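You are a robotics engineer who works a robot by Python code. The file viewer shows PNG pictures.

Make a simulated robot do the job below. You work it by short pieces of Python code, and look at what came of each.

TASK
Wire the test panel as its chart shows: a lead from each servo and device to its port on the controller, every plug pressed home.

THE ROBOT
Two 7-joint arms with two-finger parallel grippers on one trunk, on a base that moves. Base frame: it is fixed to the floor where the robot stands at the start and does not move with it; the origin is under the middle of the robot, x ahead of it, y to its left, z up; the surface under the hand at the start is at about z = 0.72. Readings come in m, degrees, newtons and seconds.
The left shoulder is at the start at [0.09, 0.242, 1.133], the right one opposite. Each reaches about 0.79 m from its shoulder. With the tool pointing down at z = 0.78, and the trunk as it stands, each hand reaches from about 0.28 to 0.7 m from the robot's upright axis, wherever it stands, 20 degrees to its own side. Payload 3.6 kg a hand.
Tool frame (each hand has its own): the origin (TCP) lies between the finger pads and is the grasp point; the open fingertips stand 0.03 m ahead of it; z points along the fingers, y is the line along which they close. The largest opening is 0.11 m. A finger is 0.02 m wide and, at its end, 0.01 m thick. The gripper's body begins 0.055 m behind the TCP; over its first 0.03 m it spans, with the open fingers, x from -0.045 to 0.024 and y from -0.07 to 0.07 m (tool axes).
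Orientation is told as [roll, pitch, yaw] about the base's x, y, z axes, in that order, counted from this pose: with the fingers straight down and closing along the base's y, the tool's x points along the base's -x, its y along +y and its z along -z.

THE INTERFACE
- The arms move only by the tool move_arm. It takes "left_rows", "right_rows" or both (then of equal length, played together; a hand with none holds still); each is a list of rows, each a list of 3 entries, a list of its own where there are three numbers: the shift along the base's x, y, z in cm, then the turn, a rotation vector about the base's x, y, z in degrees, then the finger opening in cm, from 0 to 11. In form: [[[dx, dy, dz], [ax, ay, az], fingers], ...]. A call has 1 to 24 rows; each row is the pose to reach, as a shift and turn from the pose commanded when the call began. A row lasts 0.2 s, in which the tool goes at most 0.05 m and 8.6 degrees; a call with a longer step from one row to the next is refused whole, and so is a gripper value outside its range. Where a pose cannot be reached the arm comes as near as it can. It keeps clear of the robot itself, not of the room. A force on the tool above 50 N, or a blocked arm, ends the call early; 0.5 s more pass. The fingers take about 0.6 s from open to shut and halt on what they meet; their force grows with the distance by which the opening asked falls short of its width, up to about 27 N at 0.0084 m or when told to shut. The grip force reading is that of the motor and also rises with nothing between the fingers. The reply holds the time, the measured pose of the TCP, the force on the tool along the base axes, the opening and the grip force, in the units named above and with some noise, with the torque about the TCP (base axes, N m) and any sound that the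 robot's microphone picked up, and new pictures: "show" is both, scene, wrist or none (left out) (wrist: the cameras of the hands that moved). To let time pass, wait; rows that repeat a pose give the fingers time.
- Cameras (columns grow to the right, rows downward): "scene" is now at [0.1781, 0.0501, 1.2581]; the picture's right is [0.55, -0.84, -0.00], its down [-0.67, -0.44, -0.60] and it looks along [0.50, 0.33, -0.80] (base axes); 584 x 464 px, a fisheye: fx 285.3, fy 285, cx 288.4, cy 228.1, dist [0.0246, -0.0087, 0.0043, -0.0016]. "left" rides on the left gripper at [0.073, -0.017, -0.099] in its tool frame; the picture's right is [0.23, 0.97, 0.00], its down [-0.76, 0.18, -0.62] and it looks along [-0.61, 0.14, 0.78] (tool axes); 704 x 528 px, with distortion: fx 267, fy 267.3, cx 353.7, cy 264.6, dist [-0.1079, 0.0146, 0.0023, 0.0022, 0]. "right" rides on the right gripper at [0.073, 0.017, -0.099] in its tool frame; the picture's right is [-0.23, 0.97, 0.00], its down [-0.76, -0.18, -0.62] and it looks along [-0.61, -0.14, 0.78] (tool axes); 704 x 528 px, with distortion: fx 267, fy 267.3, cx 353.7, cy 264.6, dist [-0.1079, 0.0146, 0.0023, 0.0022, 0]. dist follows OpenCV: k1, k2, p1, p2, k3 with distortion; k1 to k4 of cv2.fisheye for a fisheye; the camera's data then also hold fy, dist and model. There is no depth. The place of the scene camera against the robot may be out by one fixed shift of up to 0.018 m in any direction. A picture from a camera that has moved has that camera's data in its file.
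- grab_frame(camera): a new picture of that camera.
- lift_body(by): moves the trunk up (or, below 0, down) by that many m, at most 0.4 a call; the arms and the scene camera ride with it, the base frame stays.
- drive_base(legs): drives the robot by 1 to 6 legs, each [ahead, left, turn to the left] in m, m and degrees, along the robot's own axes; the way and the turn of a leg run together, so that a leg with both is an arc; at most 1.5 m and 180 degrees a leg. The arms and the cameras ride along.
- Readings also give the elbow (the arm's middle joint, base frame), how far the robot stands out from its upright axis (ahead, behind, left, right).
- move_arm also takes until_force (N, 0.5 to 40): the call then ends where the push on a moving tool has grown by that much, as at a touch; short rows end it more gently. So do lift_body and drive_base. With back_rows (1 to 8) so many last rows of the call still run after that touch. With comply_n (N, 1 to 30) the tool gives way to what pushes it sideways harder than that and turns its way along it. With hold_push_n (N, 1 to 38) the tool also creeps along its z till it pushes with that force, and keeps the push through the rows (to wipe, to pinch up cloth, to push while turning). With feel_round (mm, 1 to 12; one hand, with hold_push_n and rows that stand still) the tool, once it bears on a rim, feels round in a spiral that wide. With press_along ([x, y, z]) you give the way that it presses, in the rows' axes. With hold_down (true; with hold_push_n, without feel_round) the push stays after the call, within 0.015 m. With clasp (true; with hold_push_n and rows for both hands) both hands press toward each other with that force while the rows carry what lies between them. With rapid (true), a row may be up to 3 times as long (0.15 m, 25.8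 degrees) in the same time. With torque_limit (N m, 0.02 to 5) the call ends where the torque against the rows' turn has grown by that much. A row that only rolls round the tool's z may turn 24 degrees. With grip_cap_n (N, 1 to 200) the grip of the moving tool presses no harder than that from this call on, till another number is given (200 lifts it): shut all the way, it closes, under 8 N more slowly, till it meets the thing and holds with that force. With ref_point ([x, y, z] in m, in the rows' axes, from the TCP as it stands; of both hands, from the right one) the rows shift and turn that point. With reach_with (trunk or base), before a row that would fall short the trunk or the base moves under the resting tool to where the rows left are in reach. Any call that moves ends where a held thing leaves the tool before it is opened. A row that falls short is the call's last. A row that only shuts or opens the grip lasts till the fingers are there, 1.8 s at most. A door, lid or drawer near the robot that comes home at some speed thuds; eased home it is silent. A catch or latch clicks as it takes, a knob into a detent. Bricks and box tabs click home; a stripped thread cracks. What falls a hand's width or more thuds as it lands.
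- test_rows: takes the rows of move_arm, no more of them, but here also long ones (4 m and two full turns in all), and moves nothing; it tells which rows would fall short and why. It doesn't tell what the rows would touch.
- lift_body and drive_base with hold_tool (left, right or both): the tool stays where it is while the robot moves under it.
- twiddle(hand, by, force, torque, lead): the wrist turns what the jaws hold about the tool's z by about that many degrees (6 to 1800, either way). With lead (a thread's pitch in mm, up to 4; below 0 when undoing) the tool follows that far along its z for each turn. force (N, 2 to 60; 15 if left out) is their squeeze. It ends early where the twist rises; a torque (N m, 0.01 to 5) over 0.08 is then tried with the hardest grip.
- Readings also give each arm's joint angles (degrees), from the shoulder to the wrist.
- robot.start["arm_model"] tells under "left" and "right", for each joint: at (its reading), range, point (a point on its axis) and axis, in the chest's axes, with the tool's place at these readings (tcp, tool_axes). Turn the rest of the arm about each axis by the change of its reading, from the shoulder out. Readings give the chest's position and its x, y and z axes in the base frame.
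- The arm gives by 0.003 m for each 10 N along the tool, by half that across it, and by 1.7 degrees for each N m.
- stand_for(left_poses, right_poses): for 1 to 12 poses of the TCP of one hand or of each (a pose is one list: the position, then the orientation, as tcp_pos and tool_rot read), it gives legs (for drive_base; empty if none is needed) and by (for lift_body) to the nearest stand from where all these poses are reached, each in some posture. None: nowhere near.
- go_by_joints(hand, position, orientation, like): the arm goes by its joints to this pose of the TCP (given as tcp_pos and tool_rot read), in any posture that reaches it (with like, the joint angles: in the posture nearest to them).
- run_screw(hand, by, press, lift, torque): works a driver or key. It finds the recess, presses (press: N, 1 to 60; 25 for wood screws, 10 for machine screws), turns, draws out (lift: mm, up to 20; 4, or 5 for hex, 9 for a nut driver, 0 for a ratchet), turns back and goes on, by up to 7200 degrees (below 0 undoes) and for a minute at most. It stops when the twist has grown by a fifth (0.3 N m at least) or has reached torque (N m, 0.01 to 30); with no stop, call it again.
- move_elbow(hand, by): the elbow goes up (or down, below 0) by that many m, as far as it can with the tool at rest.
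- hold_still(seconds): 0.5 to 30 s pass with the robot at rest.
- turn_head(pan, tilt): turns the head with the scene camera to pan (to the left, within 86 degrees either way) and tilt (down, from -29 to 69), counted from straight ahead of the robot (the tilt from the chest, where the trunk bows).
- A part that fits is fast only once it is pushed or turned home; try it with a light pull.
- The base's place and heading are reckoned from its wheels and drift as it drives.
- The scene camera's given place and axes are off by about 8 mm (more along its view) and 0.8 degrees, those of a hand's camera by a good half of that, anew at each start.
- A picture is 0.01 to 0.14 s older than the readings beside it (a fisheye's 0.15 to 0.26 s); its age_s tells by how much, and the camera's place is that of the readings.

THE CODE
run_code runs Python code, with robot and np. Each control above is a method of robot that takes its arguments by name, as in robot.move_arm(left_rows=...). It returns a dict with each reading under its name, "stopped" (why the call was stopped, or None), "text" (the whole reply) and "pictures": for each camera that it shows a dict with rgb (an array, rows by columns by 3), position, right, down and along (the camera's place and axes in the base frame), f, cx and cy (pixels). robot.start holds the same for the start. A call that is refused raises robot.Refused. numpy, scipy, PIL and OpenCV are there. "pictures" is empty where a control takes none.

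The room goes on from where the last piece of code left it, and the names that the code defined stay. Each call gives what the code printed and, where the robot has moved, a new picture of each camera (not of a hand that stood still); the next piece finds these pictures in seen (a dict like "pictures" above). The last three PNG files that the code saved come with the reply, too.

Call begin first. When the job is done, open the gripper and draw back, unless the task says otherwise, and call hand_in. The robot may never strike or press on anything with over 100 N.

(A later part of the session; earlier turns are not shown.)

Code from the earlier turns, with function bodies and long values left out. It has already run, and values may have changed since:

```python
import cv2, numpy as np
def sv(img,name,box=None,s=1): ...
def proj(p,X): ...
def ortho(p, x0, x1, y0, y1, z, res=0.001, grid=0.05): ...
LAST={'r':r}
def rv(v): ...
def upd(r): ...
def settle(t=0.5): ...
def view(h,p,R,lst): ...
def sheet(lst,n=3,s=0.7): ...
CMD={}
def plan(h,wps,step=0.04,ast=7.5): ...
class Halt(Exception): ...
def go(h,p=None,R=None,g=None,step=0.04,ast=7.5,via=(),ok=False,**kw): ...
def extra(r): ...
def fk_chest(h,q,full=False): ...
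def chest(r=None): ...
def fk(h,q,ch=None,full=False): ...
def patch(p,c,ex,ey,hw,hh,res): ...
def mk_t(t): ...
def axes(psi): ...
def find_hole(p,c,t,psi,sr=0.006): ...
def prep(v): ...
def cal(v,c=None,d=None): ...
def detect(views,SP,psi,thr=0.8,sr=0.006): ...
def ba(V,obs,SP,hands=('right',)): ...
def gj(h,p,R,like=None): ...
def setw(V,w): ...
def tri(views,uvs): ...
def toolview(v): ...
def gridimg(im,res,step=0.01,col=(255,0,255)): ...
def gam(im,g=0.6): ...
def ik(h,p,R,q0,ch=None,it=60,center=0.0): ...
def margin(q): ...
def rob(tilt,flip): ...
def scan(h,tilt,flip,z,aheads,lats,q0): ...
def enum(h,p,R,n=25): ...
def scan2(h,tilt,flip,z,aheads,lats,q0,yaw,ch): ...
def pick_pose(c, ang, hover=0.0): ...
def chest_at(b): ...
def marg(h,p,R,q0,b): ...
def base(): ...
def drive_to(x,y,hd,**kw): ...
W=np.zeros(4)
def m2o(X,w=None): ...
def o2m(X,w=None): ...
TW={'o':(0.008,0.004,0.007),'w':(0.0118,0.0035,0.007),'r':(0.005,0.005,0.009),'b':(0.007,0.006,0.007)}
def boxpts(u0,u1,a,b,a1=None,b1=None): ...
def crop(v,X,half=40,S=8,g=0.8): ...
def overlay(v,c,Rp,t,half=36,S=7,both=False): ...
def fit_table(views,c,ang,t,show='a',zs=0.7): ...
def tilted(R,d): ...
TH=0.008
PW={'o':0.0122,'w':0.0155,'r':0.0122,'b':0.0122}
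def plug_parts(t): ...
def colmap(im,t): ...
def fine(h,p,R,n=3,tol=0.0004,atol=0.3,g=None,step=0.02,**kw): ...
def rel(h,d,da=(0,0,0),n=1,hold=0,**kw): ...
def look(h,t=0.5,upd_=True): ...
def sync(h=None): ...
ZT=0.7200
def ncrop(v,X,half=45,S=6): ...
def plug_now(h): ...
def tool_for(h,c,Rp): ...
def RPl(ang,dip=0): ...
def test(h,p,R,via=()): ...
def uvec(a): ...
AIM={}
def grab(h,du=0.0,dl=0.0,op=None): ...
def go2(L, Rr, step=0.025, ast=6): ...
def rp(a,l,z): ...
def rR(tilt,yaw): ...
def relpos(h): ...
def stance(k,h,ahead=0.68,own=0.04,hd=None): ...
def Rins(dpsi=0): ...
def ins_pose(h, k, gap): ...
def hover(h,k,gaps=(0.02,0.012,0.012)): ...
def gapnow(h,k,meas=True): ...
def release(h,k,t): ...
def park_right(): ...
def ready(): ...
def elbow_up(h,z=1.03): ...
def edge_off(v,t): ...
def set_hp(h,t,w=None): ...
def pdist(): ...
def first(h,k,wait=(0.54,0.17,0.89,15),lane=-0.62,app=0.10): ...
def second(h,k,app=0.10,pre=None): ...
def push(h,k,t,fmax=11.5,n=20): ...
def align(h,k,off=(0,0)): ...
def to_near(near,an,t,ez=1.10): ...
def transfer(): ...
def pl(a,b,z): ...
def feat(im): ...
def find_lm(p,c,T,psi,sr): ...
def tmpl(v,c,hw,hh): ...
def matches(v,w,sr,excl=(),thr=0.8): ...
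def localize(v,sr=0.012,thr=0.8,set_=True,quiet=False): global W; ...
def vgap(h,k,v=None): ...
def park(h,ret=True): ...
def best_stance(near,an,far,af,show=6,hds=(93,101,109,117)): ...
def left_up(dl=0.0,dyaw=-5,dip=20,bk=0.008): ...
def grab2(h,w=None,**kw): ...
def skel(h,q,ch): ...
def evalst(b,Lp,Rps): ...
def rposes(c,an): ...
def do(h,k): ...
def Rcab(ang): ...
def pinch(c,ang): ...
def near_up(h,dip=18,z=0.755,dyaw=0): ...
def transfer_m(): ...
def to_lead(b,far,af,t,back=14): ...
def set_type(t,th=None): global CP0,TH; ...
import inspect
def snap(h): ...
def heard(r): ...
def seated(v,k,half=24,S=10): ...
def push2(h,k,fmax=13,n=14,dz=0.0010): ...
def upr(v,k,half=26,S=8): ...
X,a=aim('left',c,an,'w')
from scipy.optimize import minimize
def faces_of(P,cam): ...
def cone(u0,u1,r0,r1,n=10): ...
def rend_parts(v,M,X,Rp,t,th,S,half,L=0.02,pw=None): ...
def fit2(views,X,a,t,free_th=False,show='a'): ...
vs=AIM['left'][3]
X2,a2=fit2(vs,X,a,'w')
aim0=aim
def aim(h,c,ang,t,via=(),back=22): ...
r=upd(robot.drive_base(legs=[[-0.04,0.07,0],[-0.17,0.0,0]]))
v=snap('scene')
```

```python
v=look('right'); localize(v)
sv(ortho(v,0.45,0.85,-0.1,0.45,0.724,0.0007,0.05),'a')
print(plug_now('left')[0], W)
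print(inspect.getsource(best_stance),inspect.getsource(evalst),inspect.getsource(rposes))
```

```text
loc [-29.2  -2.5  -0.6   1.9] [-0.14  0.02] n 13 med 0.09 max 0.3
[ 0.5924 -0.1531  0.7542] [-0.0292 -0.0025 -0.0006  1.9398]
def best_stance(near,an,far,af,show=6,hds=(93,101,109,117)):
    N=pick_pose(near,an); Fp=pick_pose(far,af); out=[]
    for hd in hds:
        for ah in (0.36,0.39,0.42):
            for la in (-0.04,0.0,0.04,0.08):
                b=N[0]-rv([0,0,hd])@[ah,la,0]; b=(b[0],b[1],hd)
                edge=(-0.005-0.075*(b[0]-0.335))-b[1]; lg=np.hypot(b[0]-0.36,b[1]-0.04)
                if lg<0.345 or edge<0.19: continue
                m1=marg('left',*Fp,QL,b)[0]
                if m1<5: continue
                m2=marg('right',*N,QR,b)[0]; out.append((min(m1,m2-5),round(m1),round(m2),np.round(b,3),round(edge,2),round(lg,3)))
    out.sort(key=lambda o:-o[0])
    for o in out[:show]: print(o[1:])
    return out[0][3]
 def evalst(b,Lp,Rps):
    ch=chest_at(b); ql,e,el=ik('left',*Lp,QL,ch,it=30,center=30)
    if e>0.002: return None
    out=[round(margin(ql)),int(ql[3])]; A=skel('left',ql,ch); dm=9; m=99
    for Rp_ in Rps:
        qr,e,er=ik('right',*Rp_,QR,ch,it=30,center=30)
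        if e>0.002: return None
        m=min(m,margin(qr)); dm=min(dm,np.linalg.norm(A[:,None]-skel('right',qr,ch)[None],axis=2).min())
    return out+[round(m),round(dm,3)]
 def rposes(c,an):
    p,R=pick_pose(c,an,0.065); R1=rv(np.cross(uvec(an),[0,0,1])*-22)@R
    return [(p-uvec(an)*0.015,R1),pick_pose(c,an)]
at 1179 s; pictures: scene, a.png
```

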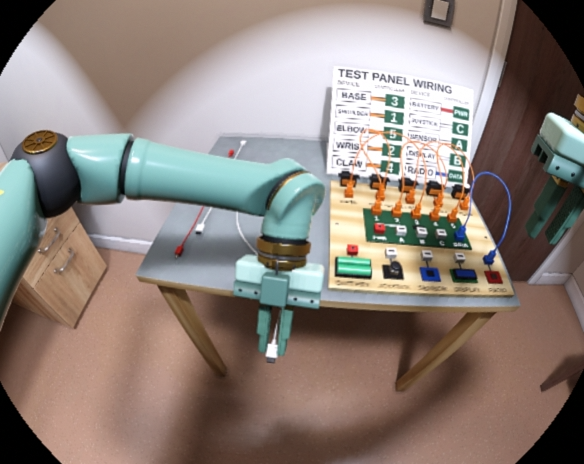

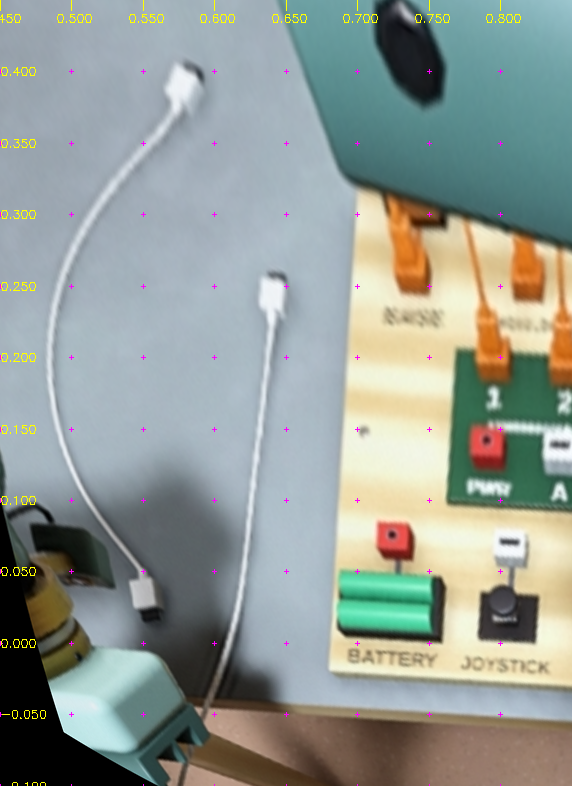

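```python
c=plug_now('left')[0]
go('left',*tool_for('left',[c[0],c[1]+0.003,0.75],RPl(-100,28)),step=0.01,ast=4)
b=base(); drive_to(b[0],b[1],77,hold_tool='left')
tb=np.array([0.641,0.243])-0.745*uvec(77)[:2]; print(tb)
drive_to(tb[0],tb[1],77,hold_tool='left')
print(relpos('left'),LAST['r']['left_joint angles'],plug_now('left')[0])
go('right',rp(0.60,-0.16,0.95),rR(15,0),g=4.5)
v=look('right'); localize(v)
sv(ortho(v,0.55,0.80,0.1,0.35,0.724,0.0005,0.02),'a')
```

```text
drive [0.6399, -0.5554, 77.0] 
[ 0.4734 -0.4829]
drive [0.4622, -0.4821, 77.2] 
[ 0.3596 -0.0471  0.777 ] [115.0, 4.4, -104.1, 107.4, -93.3, 84.2, 74.9] [ 0.5864 -0.1486  0.7477]
loc [-35.2  -1.2  -0.3   2.1] [-0.02  0.05] n 23 med 0.05 max 0.2
at 1192 s; pictures: scene, right, left, a.png
```

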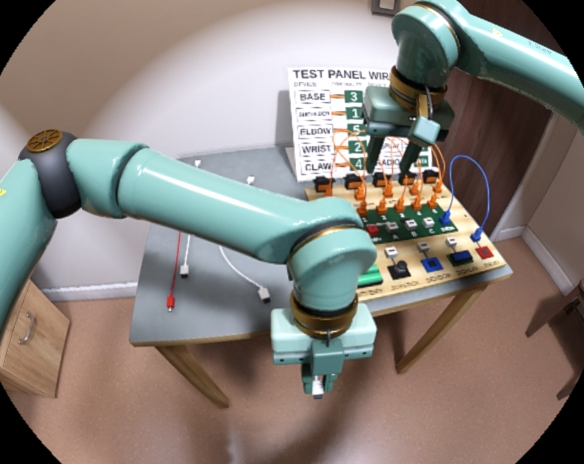

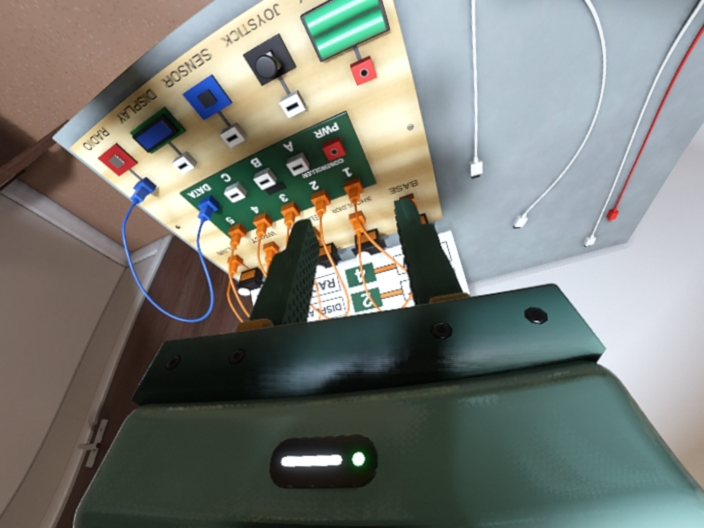

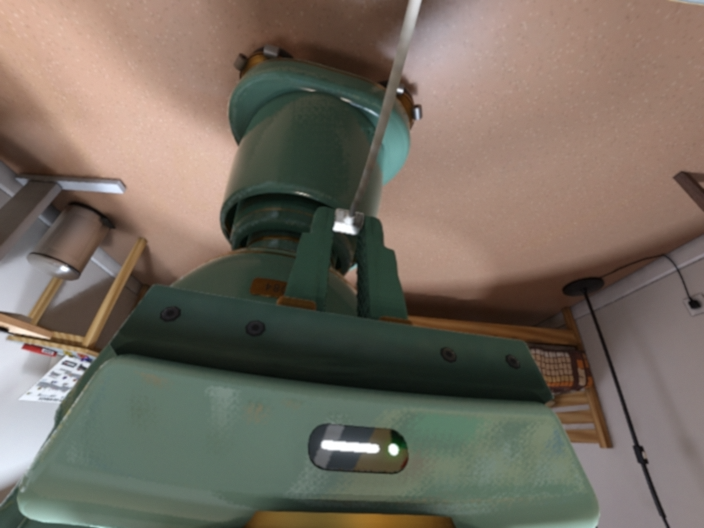

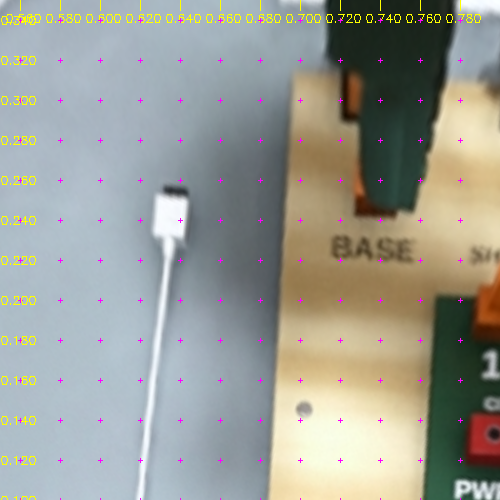

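```python
X,a=aim('right',np.array([0.635,0.240]),85.0,'w',via=[(rp(0.68,-0.05,0.91),rR(25,3))],back=14)
```

```text
plug [0.6371 0.2484 0.724 ] ang 83.3 score 0.621
plug [0.6386 0.2588 0.7242] ang 83.0 score 0.454
[107.8, 8.6, -107.8, 74.8, -156.0, 65.8, -114.1]
fit2 [0.637  0.2566 0.7245] ang 89.2 th 0.0080 res 0.224 [-1.5082 -2.1389  0.5135  2.0747]
at 1197 s; pictures: scene, right, a.png
```

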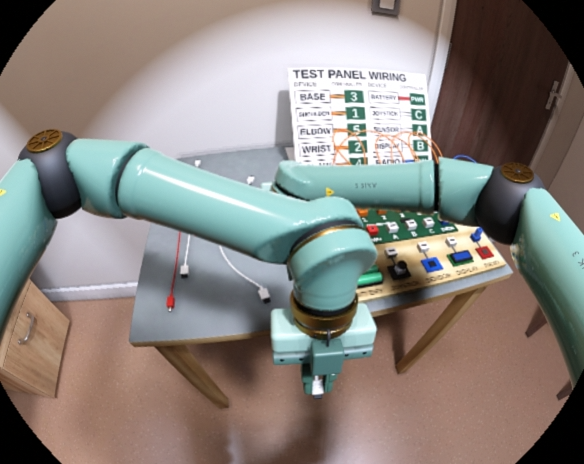

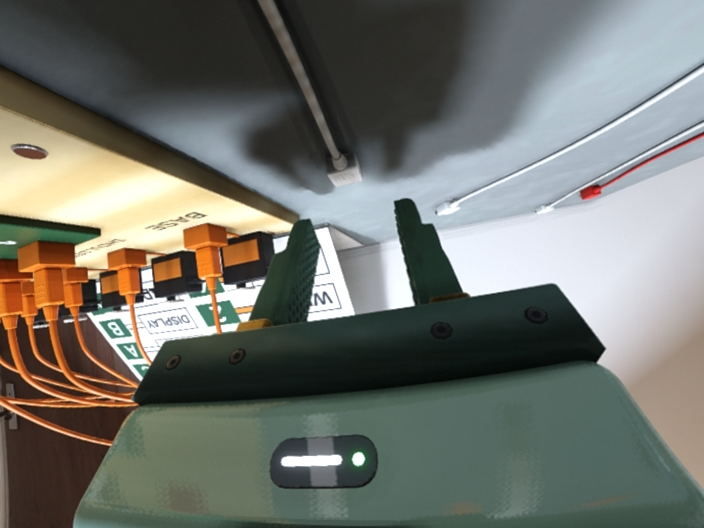

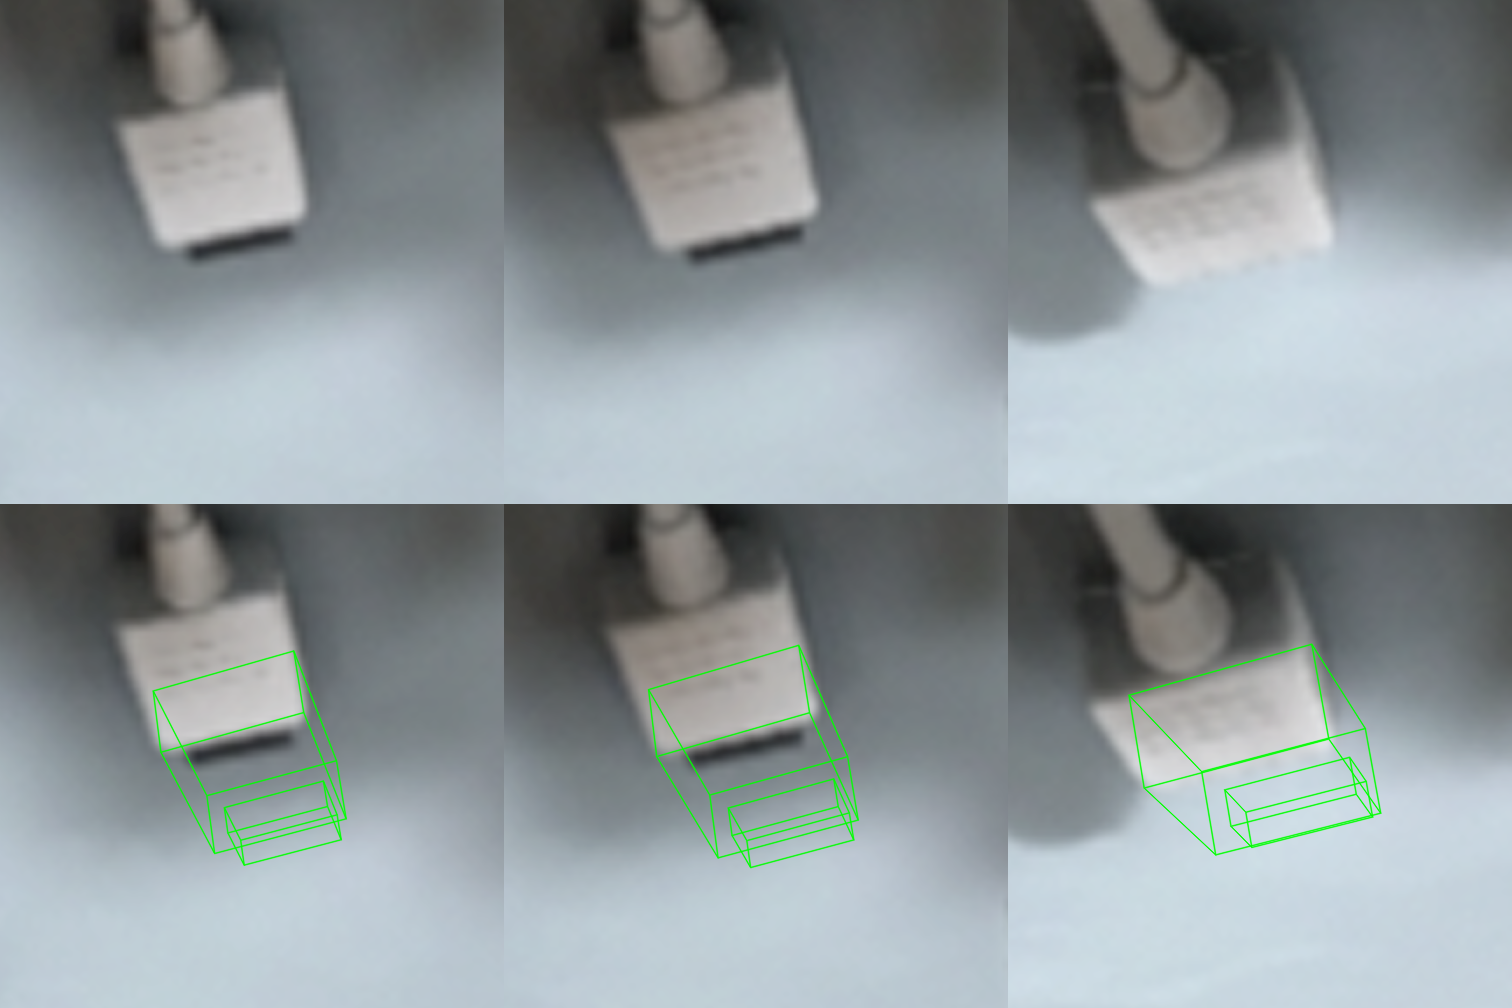

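```python
vs=AIM['right'][3]
X,a=fit2(vs,np.array([0.6355,0.239,0.724]),84,'w',show=None)
X,a=fit2(vs,X,a,'w')
def coarse(v,c,a,t,rx=6,ry=9):
    S=2; half=44; X0=np.array([c[0],c[1],ZT+TH/2]); im,M=crop(v,X0,half,S,1.0); f=im.astype(np.float32)
    f=f-cv2.GaussianBlur(f,(0,0),S*5); best=(-1,None); Rp=rv([0,0,a])
    for dx in np.arange(-rx,rx+.1,1.5):
        for dy in np.arange(-ry,ry+.1,1.5):
            X=X0+[dx/1000,dy/1000,0]; ms=rend_parts(v,M,X,Rp,t,TH,S,half)
            A=np.array([(cv2.GaussianBlur(m,(0,0),S*0.9)-cv2.GaussianBlur(m,(0,0),S*5)).ravel() for m in ms]).T
            y=f.reshape(-1,3); cc=np.linalg.solve(A.T@A+1e-2*np.eye(5),A.T@y); s=((A@cc)**2).sum()
            if s>best[0] and cc[3].mean()>cc[0].mean(): best=(s,X)
    return best[1]
print(coarse(vs[0],[0.638,0.245],84,'w'))
def aim(h,c,ang,t,via=(),back=22):
    if t!='w':
        X,a=aim0(h,c,ang,t,via,back); vs=AIM[h][3]
        X,a=fit2(vs,X,a,t); AIM[h]=(X,a,t,vs); return X,a
    p,R=pick_pose(c,ang,0.065); u=uvec(ang)
    R1=rv(np.cross(u,[0,0,1])*-back)@R
    go(h,p-u*0.015,R1,g=4.5,via=via); v1=look(h)
    X=coarse(v1,c,ang,t); X,a=fit2([v1],X,ang,t)
    if abs(a-ang)>10: raise Halt('angle')
    p,R=pick_pose(X[:2],a,0.05); R1=rv(np.cross(u,[0,0,1])*-back)@R
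    go(h,p-u*0.015,R1); v2=look(h)
    p,R=pick_pose(X[:2],a,0.025); go(h,p,R); v3=look(h)
    X,a=fit2([v1,v2,v3],X,a,t)
    AIM[h]=(X,a,t,[v1,v2,v3]); print(LAST['r'][h+'_joint angles'])
    return X,a
```

```text
fit2 [0.6357 0.238  0.7242] ang 83.6 th 0.0080 res 0.049 [ 0.2245 -1.0003  0.1855 -0.1261]
fit2 [0.6357 0.238  0.7242] ang 83.6 th 0.0080 res 0.050 [-0.0286 -0.0233  0.2257 -0.0053]
[0.6365 0.2375 0.724 ]
at 1197 s; pictures: a.png
```

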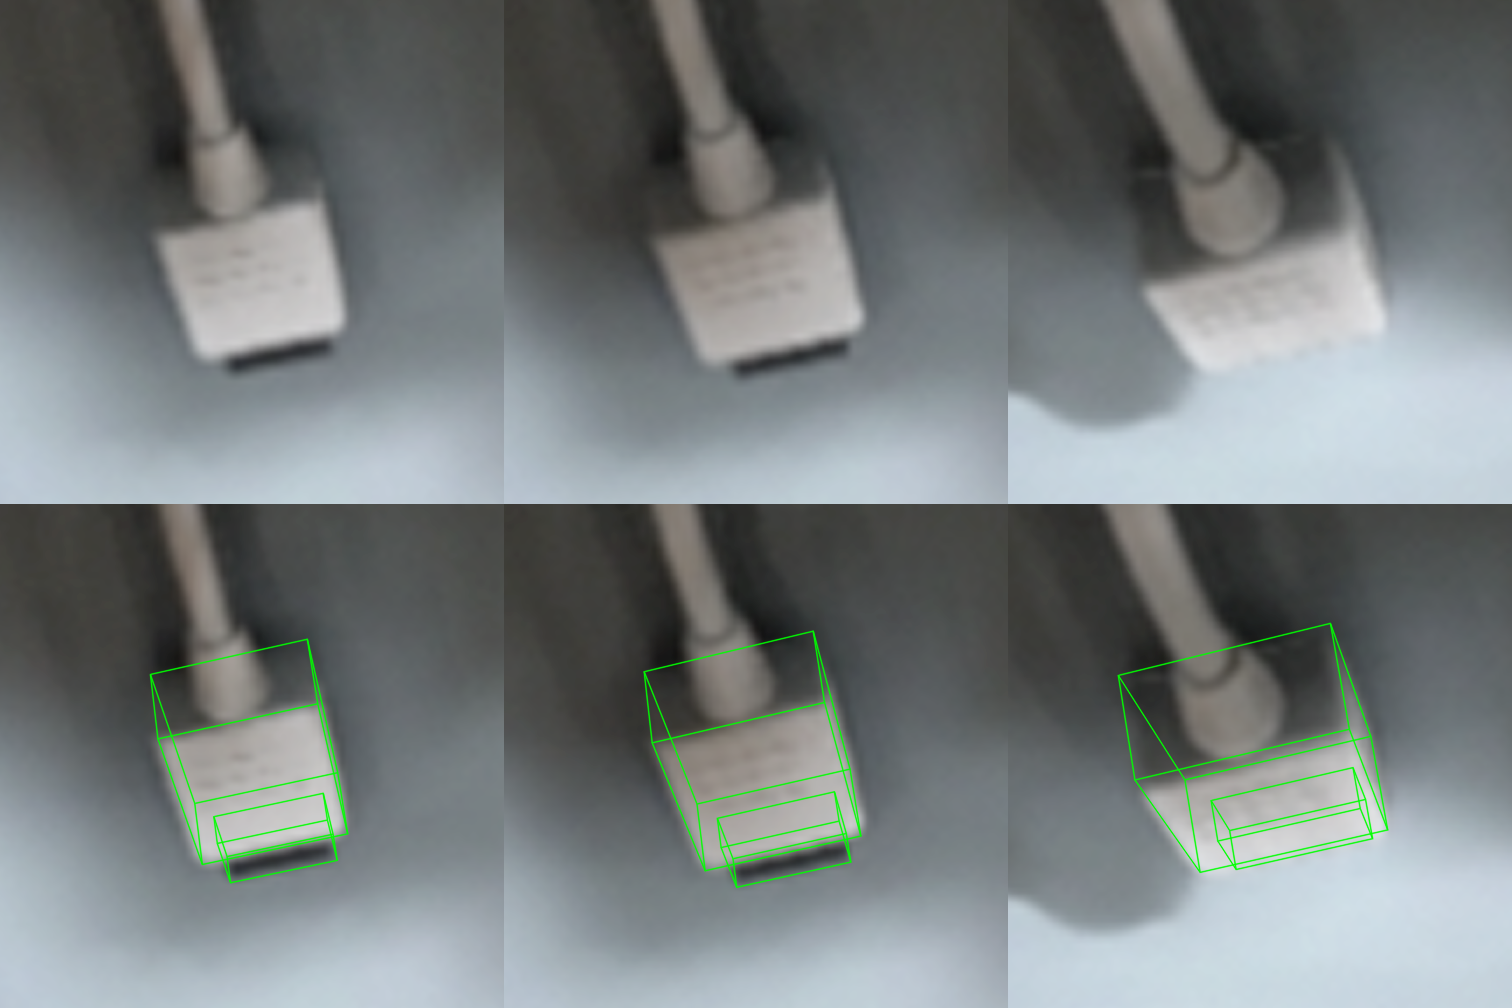

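```python
go('right',*pick_pose(X[:2],a,0.025),step=0.01); v=look('right')
X,a=fit2(vs+[v],X,a,'w',show=None); AIM['right']=(X,a,'w',vs)
grab2('right',du=-0.001)
```

```text
fit2 [0.6356 0.2378 0.7245] ang 83.8 th 0.0080 res 0.062 [-0.0737 -0.1563  0.4603  0.0595]
STOPPED: stopped in row 8 (right hand): the force on the tool changed by as much as was asked; the commanded pose now lies on the row's line, as far along as the tool got
touch dz 1.2 mm [0.01, 0.17, -0.11]
gap 0.0149 27.4 [0.8, -0.3, 3.0]
[1.55 1.05 0.95 1.1 ]
hp right [np.float64(0.95), np.float64(1.1)] 1.0750000000000002
at 1207 s; pictures: scene, right, b.png
```

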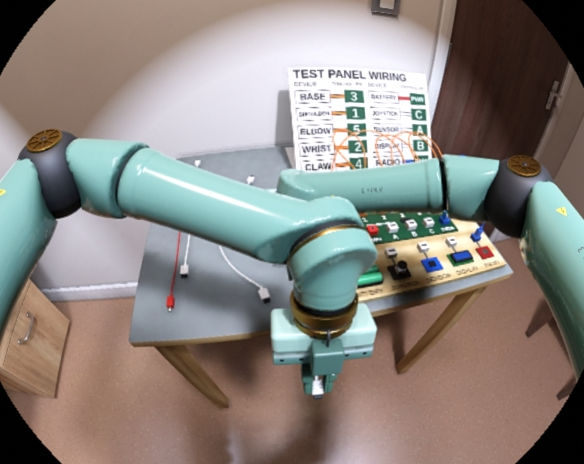

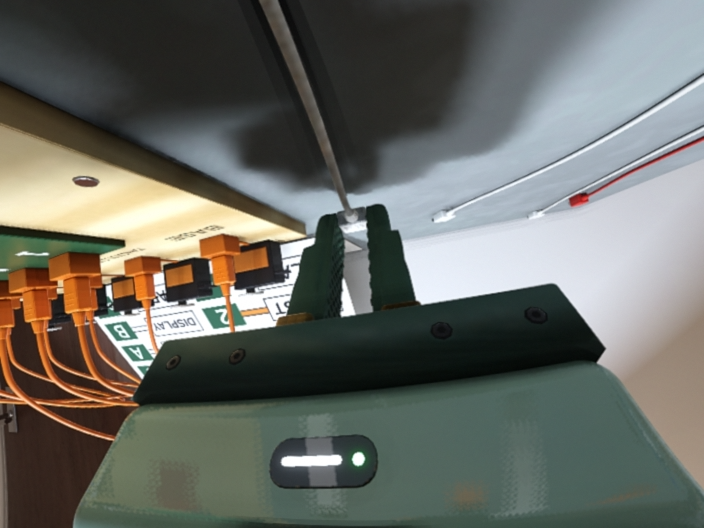

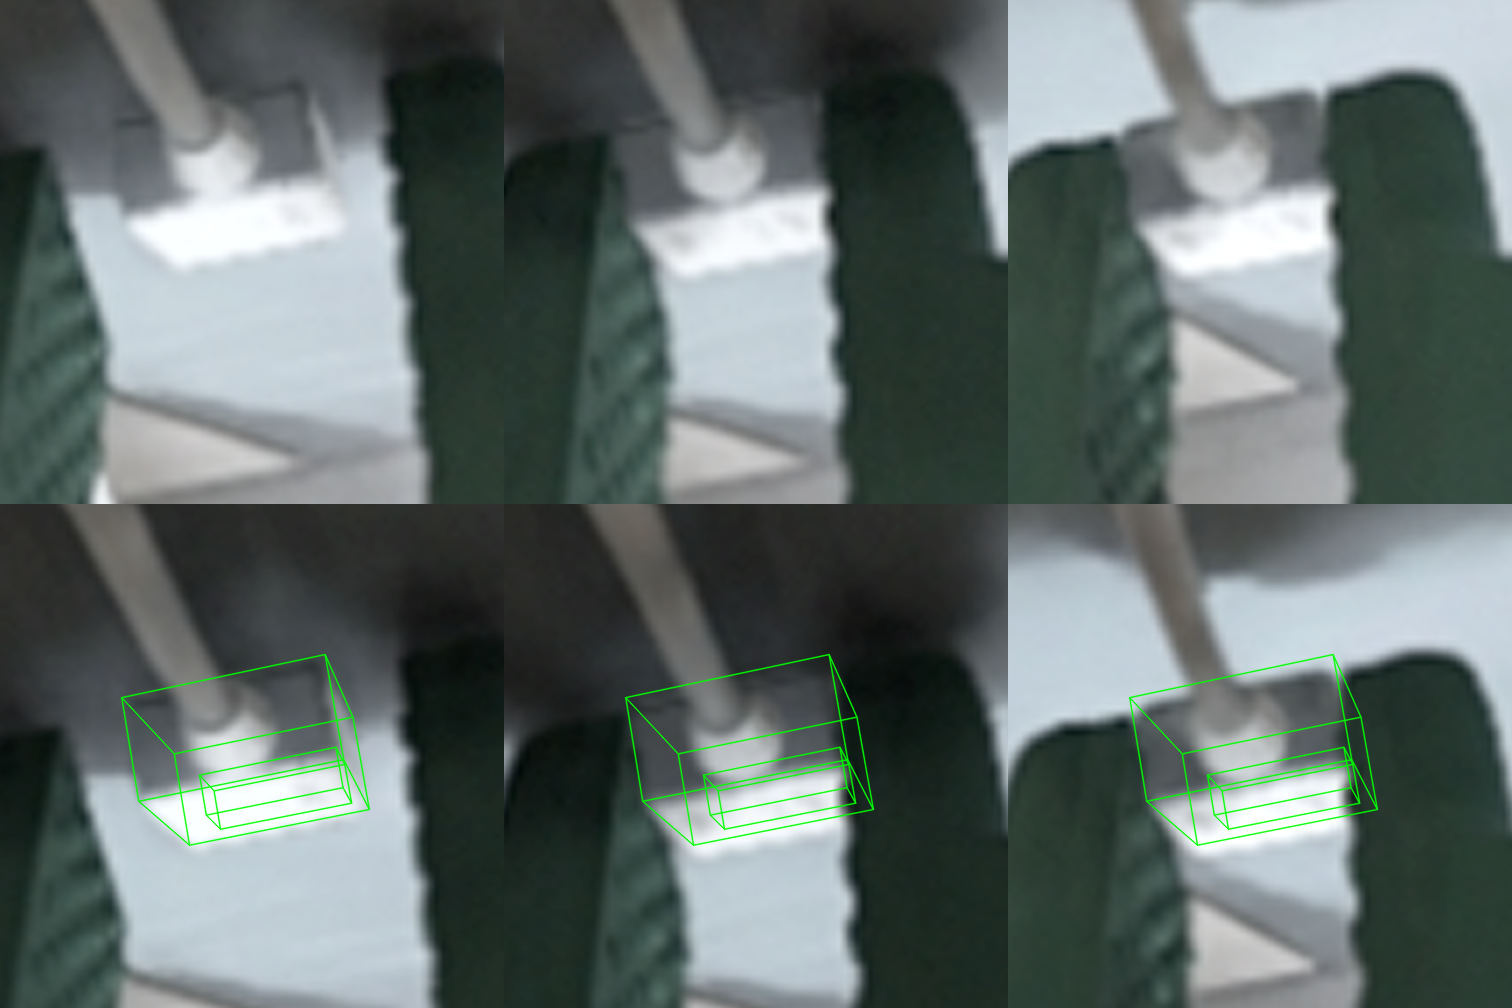

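```python
set_hp('right','w',0.55)
transfer_m()
first('left','B',lane=-0.64)
for h in ('left','right'): print(h,edge_off(snap(h),'w'),edge_off(snap(h),'w'))
```

```text
hp right [np.float64(0.95), np.float64(1.1)] 0.55
drive [0.8809, -0.6371, 87.0] 
drive [0.8855, -0.5727, 87.0] 
loc [-32.4  -2.7  -0.3   2. ] [-0.03  0.07] n 24 med 0.06 max 0.2
loc [-32.5  -1.6  -0.    2. ] [-0.05  0.08] n 24 med 0.06 max 0.3
loc [-33.3  -1.6   0.7   2. ] [-0.02  0.03] n 22 med 0.07 max 0.4
0.2536667502285005 [121.9, 12.5, -115.8, 94.4, -146.7, 75.2, 75.7] [-0.07, -0.13, 0.07]
left [np.float64(-0.4), np.float64(1.1)] [np.float64(-0.35), np.float64(1.1)]
right [np.float64(0.85), np.float64(-2.1)] [np.float64(0.85), np.float64(-2.1)]
at 1235 s; pictures: scene, right, left, a.png
```

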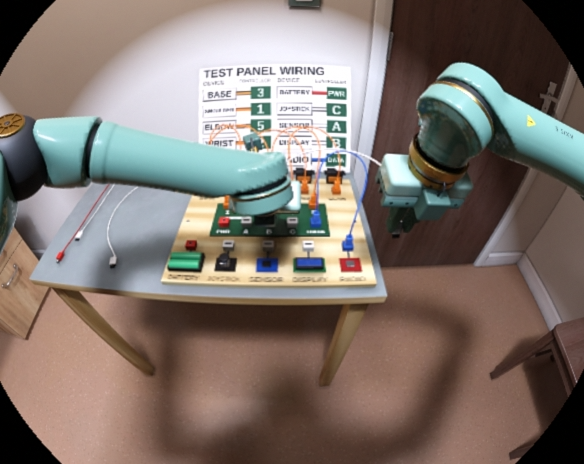

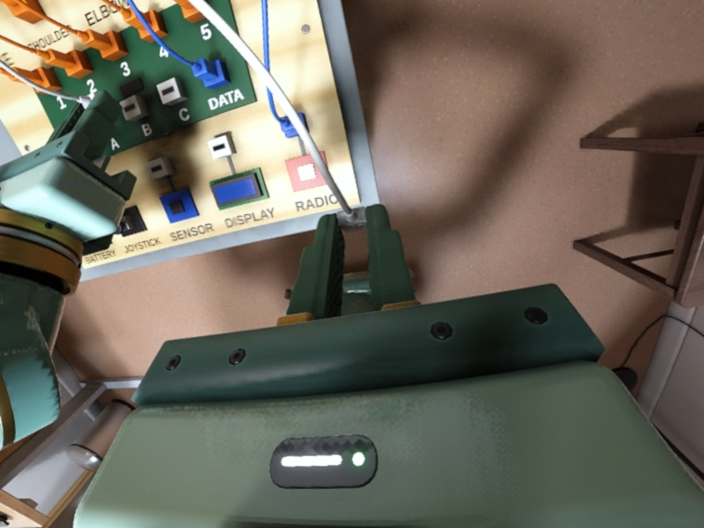

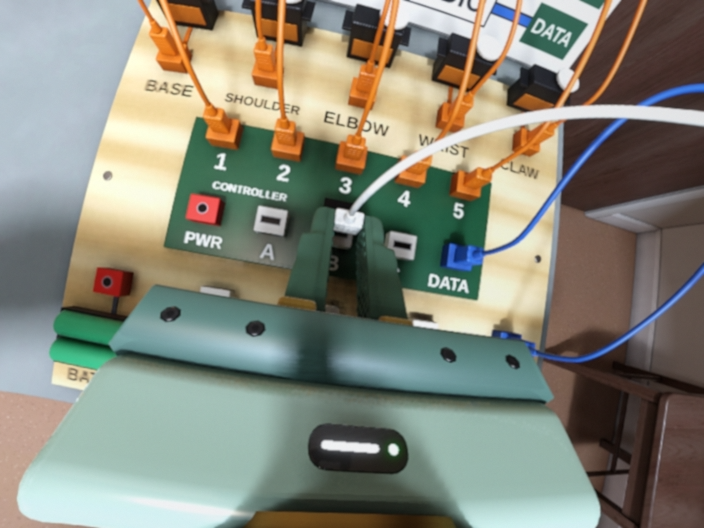

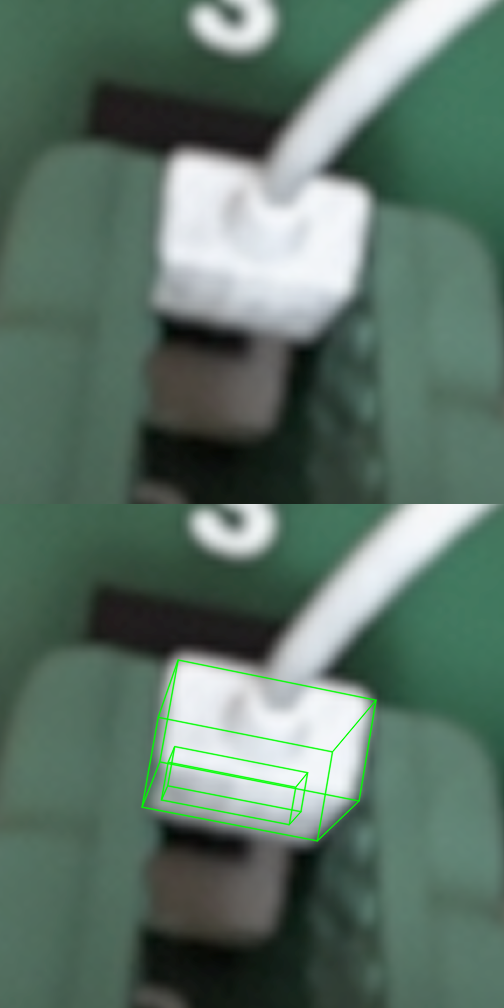

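```python
set_hp('left','w',0.4)
align('left','B'); ok=push('left','B','w',fmax=13)
```

```text
hp left [np.float64(1.05), np.float64(1.2)] 0.4
loc [-33.6  -1.1   1.2   2.1] [-0.13  0.08] n 22 med 0.09 max 0.4
vgap [-0.  -0.8 12. ] 22
vgap [-1.  -0.1 12.2] 22
vgap [ 0.2  0.5 12.3] 22
vgap [-0.9  0.1 12.5] 22
STOPPED: stopped in row 9 (left hand): the force on the tool changed by as much as was asked; the commanded pose now lies on the row's line, as far along as the tool got
touch [ 0.18 -1.4  -0.54] [-0.6 -0.2  8.8] []
1.8N@8.7 4.3N@8.3 4.5N@7.2 5.1N@6.7 5.8N@5.9 5.1N@4.6 5.2N@3.4* 5.8N@2.3 9.0N@2.2 9.7N@2.2 11.7N@2.2 16.0N@2.1
ok True ['heard: snap'] [-0.45 -1.14 16.02] [-0.2 -0.7  2.1]
at 1255 s; pictures: scene, left, a.png
```

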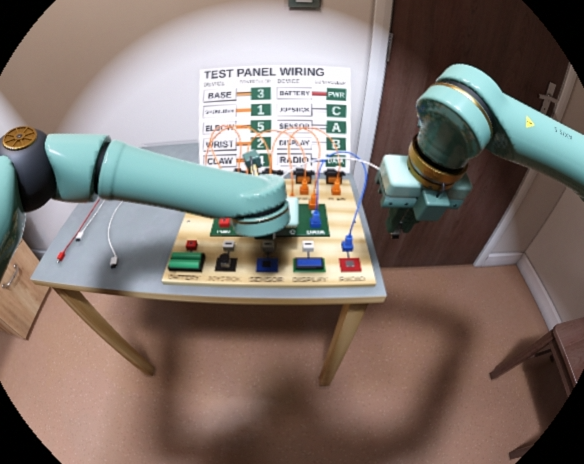

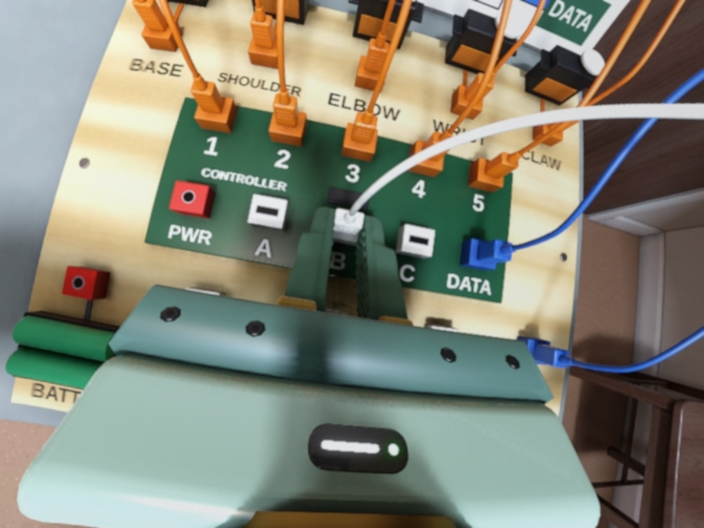

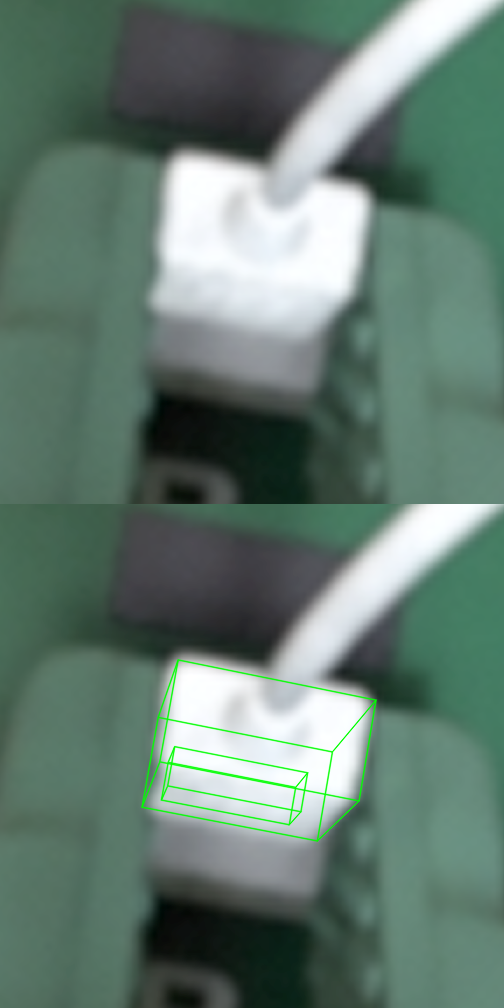

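```python
release('left','B','w'); park('left')
second('right','DISPLAY')
print(edge_off(snap('right'),'w'))
align('right','DISPLAY'); ok=push('right','DISPLAY','w',fmax=11.5)
```

```text
unloaded [0.68, 1.64, 0.0]
open 0.0251 [-0.04, 0.21, -0.02] .0]
.0]
drive [0.8803, -0.6361, 87.0] 
loc [-32.1  -2.6  -0.2   2. ] [0.03 0.02] n 20 med 0.08 max 0.3
loc [-32.4  -2.2   0.7   2.1] [-0.13  0.13] n 25 med 0.08 max 0.5
loc [-31.   -3.    0.5   2.1] [ 0.01 -0.11] n 22 med 0.12 max 0.6
[116.2, 16.5, -109.1, 95.2, -153.3, 81.7, 69.6] [0.07, 0.08, -0.21]
[np.float64(0.4), np.float64(1.35)]
loc [-32.   -2.8  -0.4   2. ] [0.02 0.07] n 22 med 0.10 max 0.5
vgap [-0.5 -0.2 11.1] 21
vgap [ 0.3 -0.3 11.3] 21
vgap [ 0.9 -0.2 10.9] 21
vgap [-0.2 -0.2 11.5] 21
STOPPED: stopped in row 5 (right hand): the force on the tool changed by as much as was asked; the commanded pose now lies on the row's line, as far along as the tool got
touch [-0.35 -2.39  0.92] [ 0.5 -0.1  9.7] []
2.7N@9.2 4.4N@8.3 5.2N@7.9 6.3N@7.3 4.6N@4.8* 4.8N@3.5 5.2N@3.5 8.6N@3.4 10.8N@3.4 12.7N@3.3
ok True ['heard: snap'] [ 1.15 -2.87 12.69] [ 0.3 -0.6  3.3]
at 1293 s; pictures: scene, right, left, a.png
```

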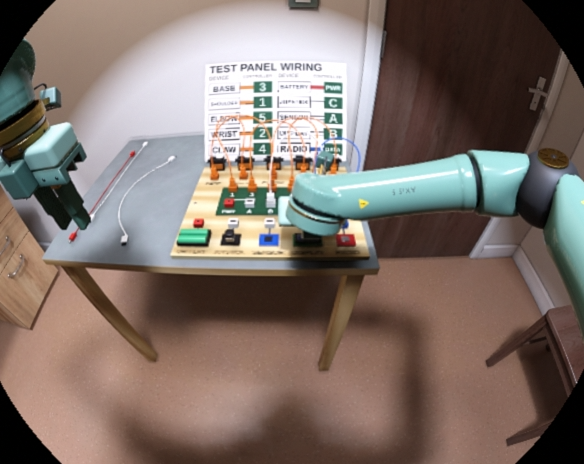

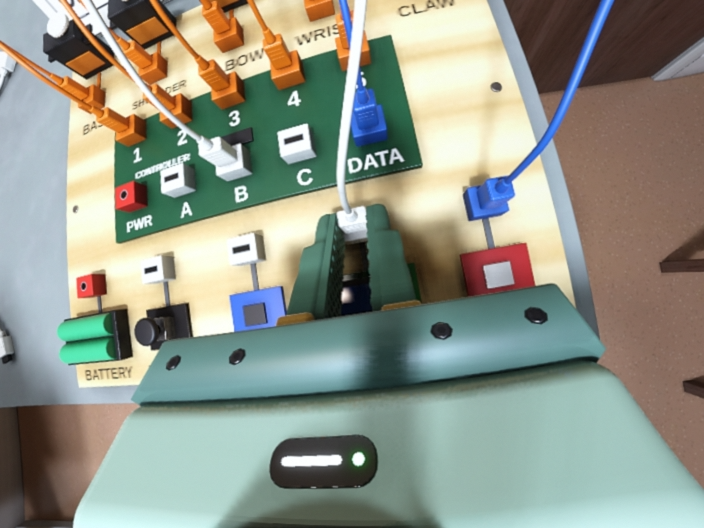

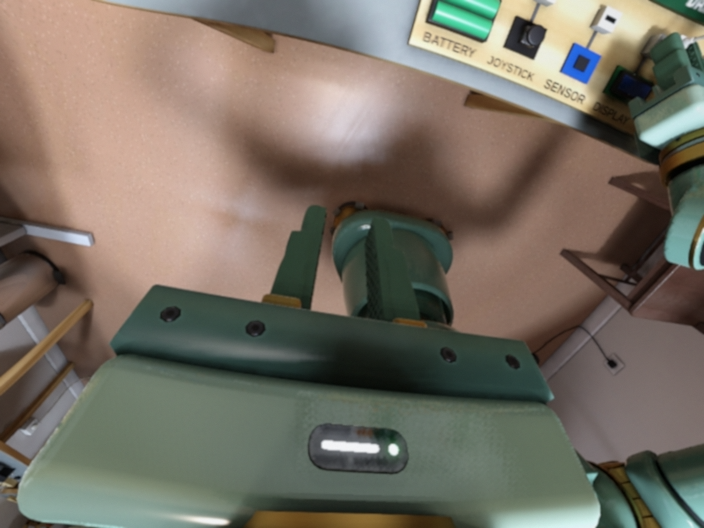

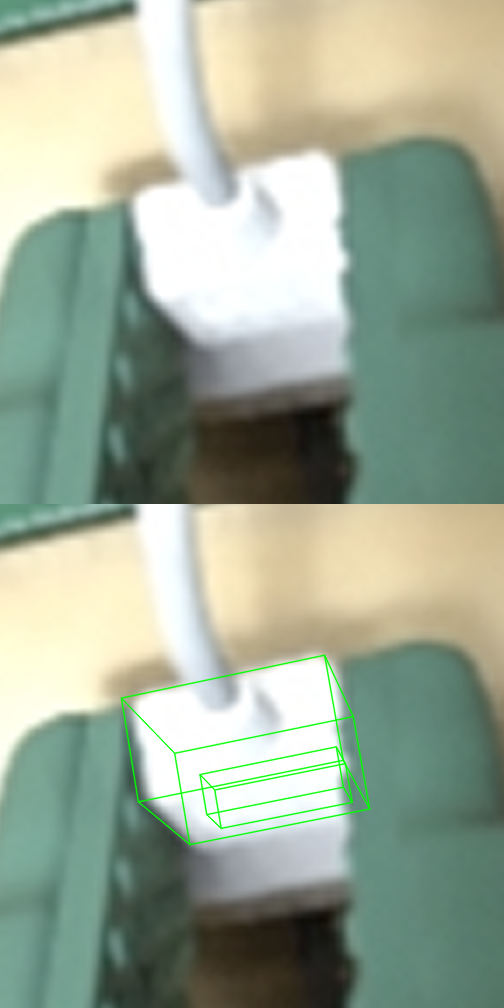

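```python
release('right','DISPLAY','w')
ja=look('right'); localize(ja,0.005)
d=uvec(base()[2]); z=CMD['right'][1][:,2]
go('right',CMD['right'][0]-0.07*d,step=0.015,until_force=4)
jb=look('right'); localize(jb,0.005)
park('right',ret=False)
go2([(rp(0.52,0.20,0.97),rR(5,90)),(rp(0.52,0.18,0.97),rR(10,5))],[(rp(0.46,-0.27,1.0),rR(0,180)),(rp(0.42,-0.22,1.0),rR(-10,180))],step=0.04,ast=8)
p=m2o([0.83,-0.06,0.80])
go('left',p-0.03*d+[0,0,0.06],rR(48,0),g=9,step=0.03); jc=look('left')
go('left',p,rR(50,0),step=0.012,until_force=4); jd=look('left')
J=m2o([0.8308,0.017,0.755])
ims=[]
for v in (ja,jb,jc,jd):
    im,M=crop(v,J,40,5)
    for zz in (0.735,0.745,0.755,0.765,0.775):
        uv=proj(v,J*[1,1,0]+[0,0,zz])@M[:,:2].T+M[:,2]; cv2.circle(im,tuple(np.int32(uv)),2,(255,0,0),-1)
    ims.append(im)
sv(np.hstack(ims),'a')
sv(np.hstack([upr(jd,k) for k in ('B','DISPLAY')]),'b')
```

```text
unloaded [-0.09, -1.31, 1.81]
open 0.025 [0.02, -0.21, 0.16] 0.0]
0.0]
loc [-32.   -3.8   0.4   2. ] [0.02 0.04] n 24 med 0.12 max 0.6
loc [-30.4  -2.4   0.1   2. ] [0.05 0.01] n 18 med 0.08 max 0.5
at 1316 s; pictures: scene, right, left, a.png, b.png
```

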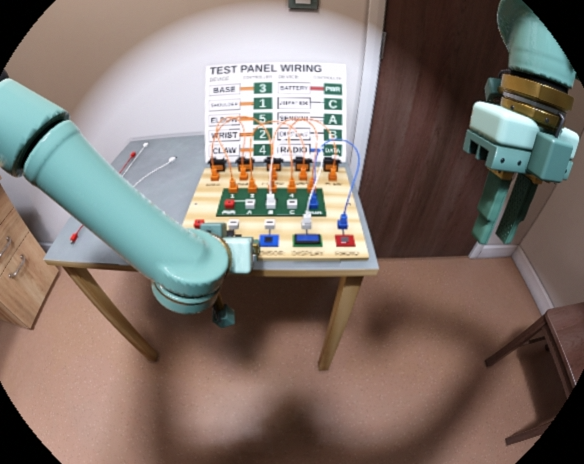

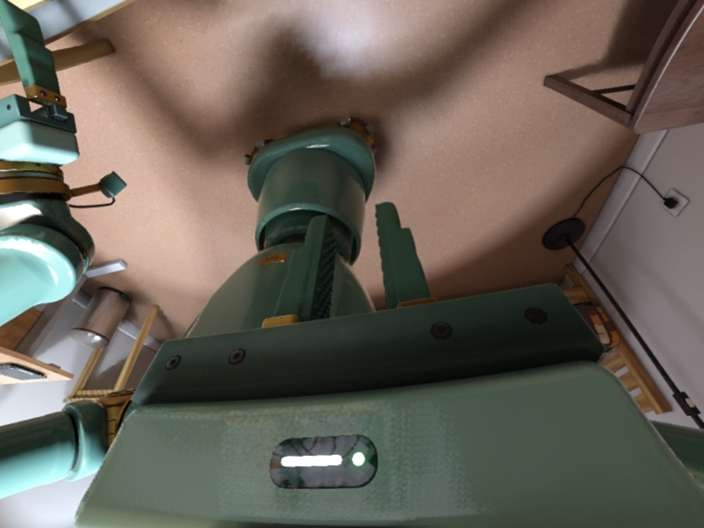

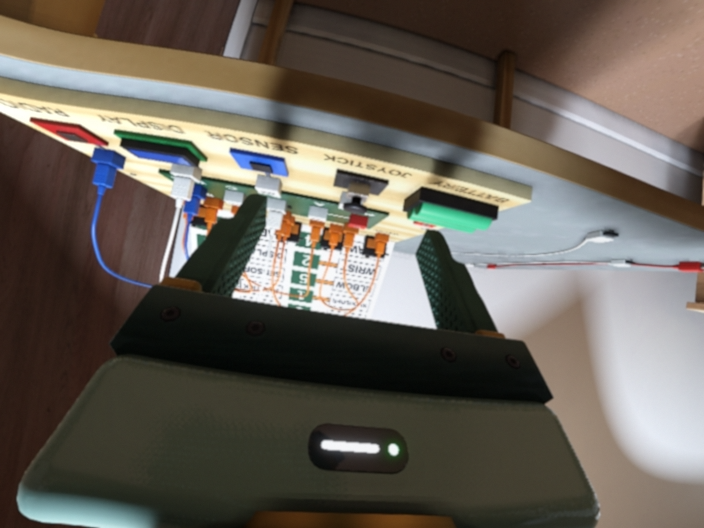

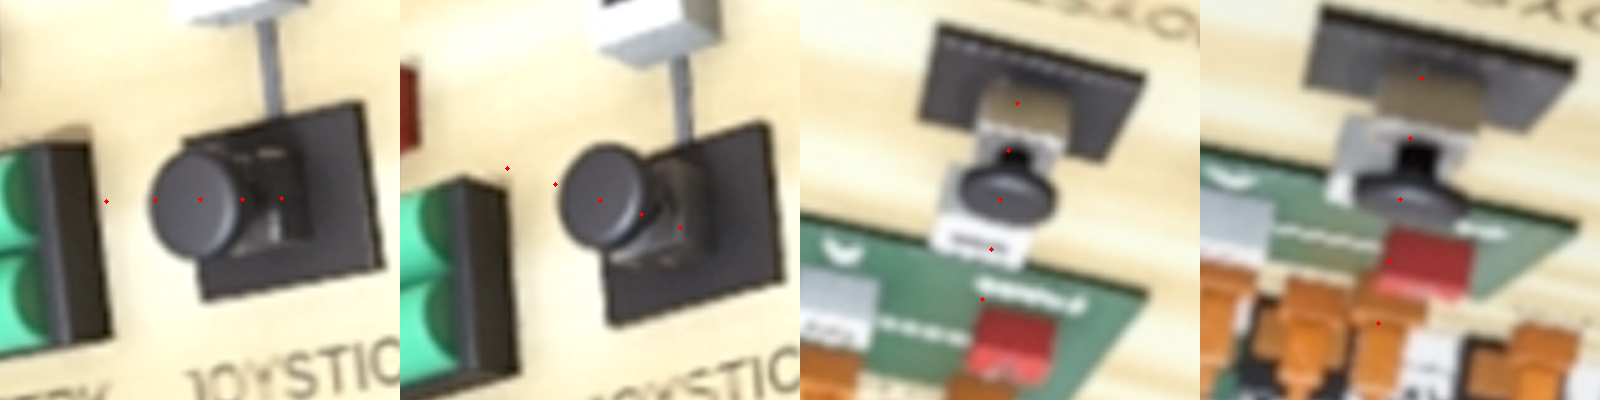

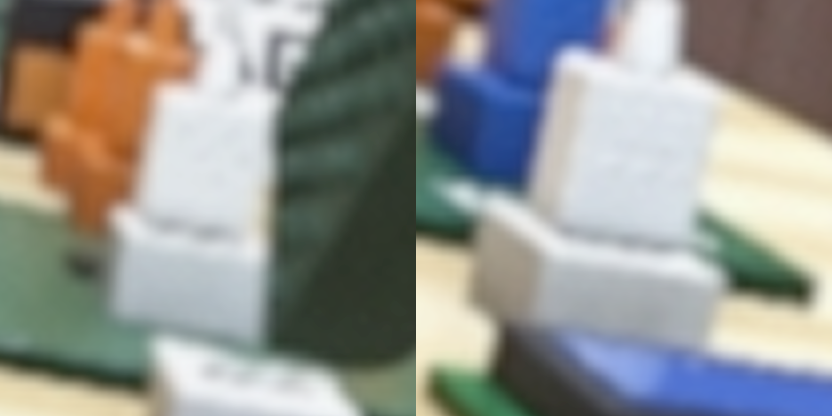

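```python
go('left',p-0.03*d+[0,0,0.06],rR(48,0),g=4.5,step=0.02)
go2([(rp(0.55,0.22,0.97),rR(10,5))],[(rp(0.42,-0.14,1.0),rR(-10,180))])
b=m2o([0.46,-0.335,0]); drive_to(b[0],base()[1],94+W[3]); drive_to(b[0],b[1],94+W[3])
v=look('right'); localize(v); vl=look('left')
set_type('r')
sv(np.hstack([ortho(w_,0.28,0.68,-0.05,0.60,0.724,0.0007,0.05) for w_ in (v,vl)]),'a')
print(W,LAST['r']['chest position'])
```

```text
drive [0.4474, -0.6392, 97.2] 
drive [0.4499, -0.3505, 95.5] 
loc [-34.4  -1.6  -0.3   2.1] [0.04 0.04] n 12 med 0.07 max 0.4
[-0.0344 -0.0016 -0.0003  2.1105] [0.4353, -0.2309, 1.0189]
at 1330 s; pictures: scene, right, left, a.png
```

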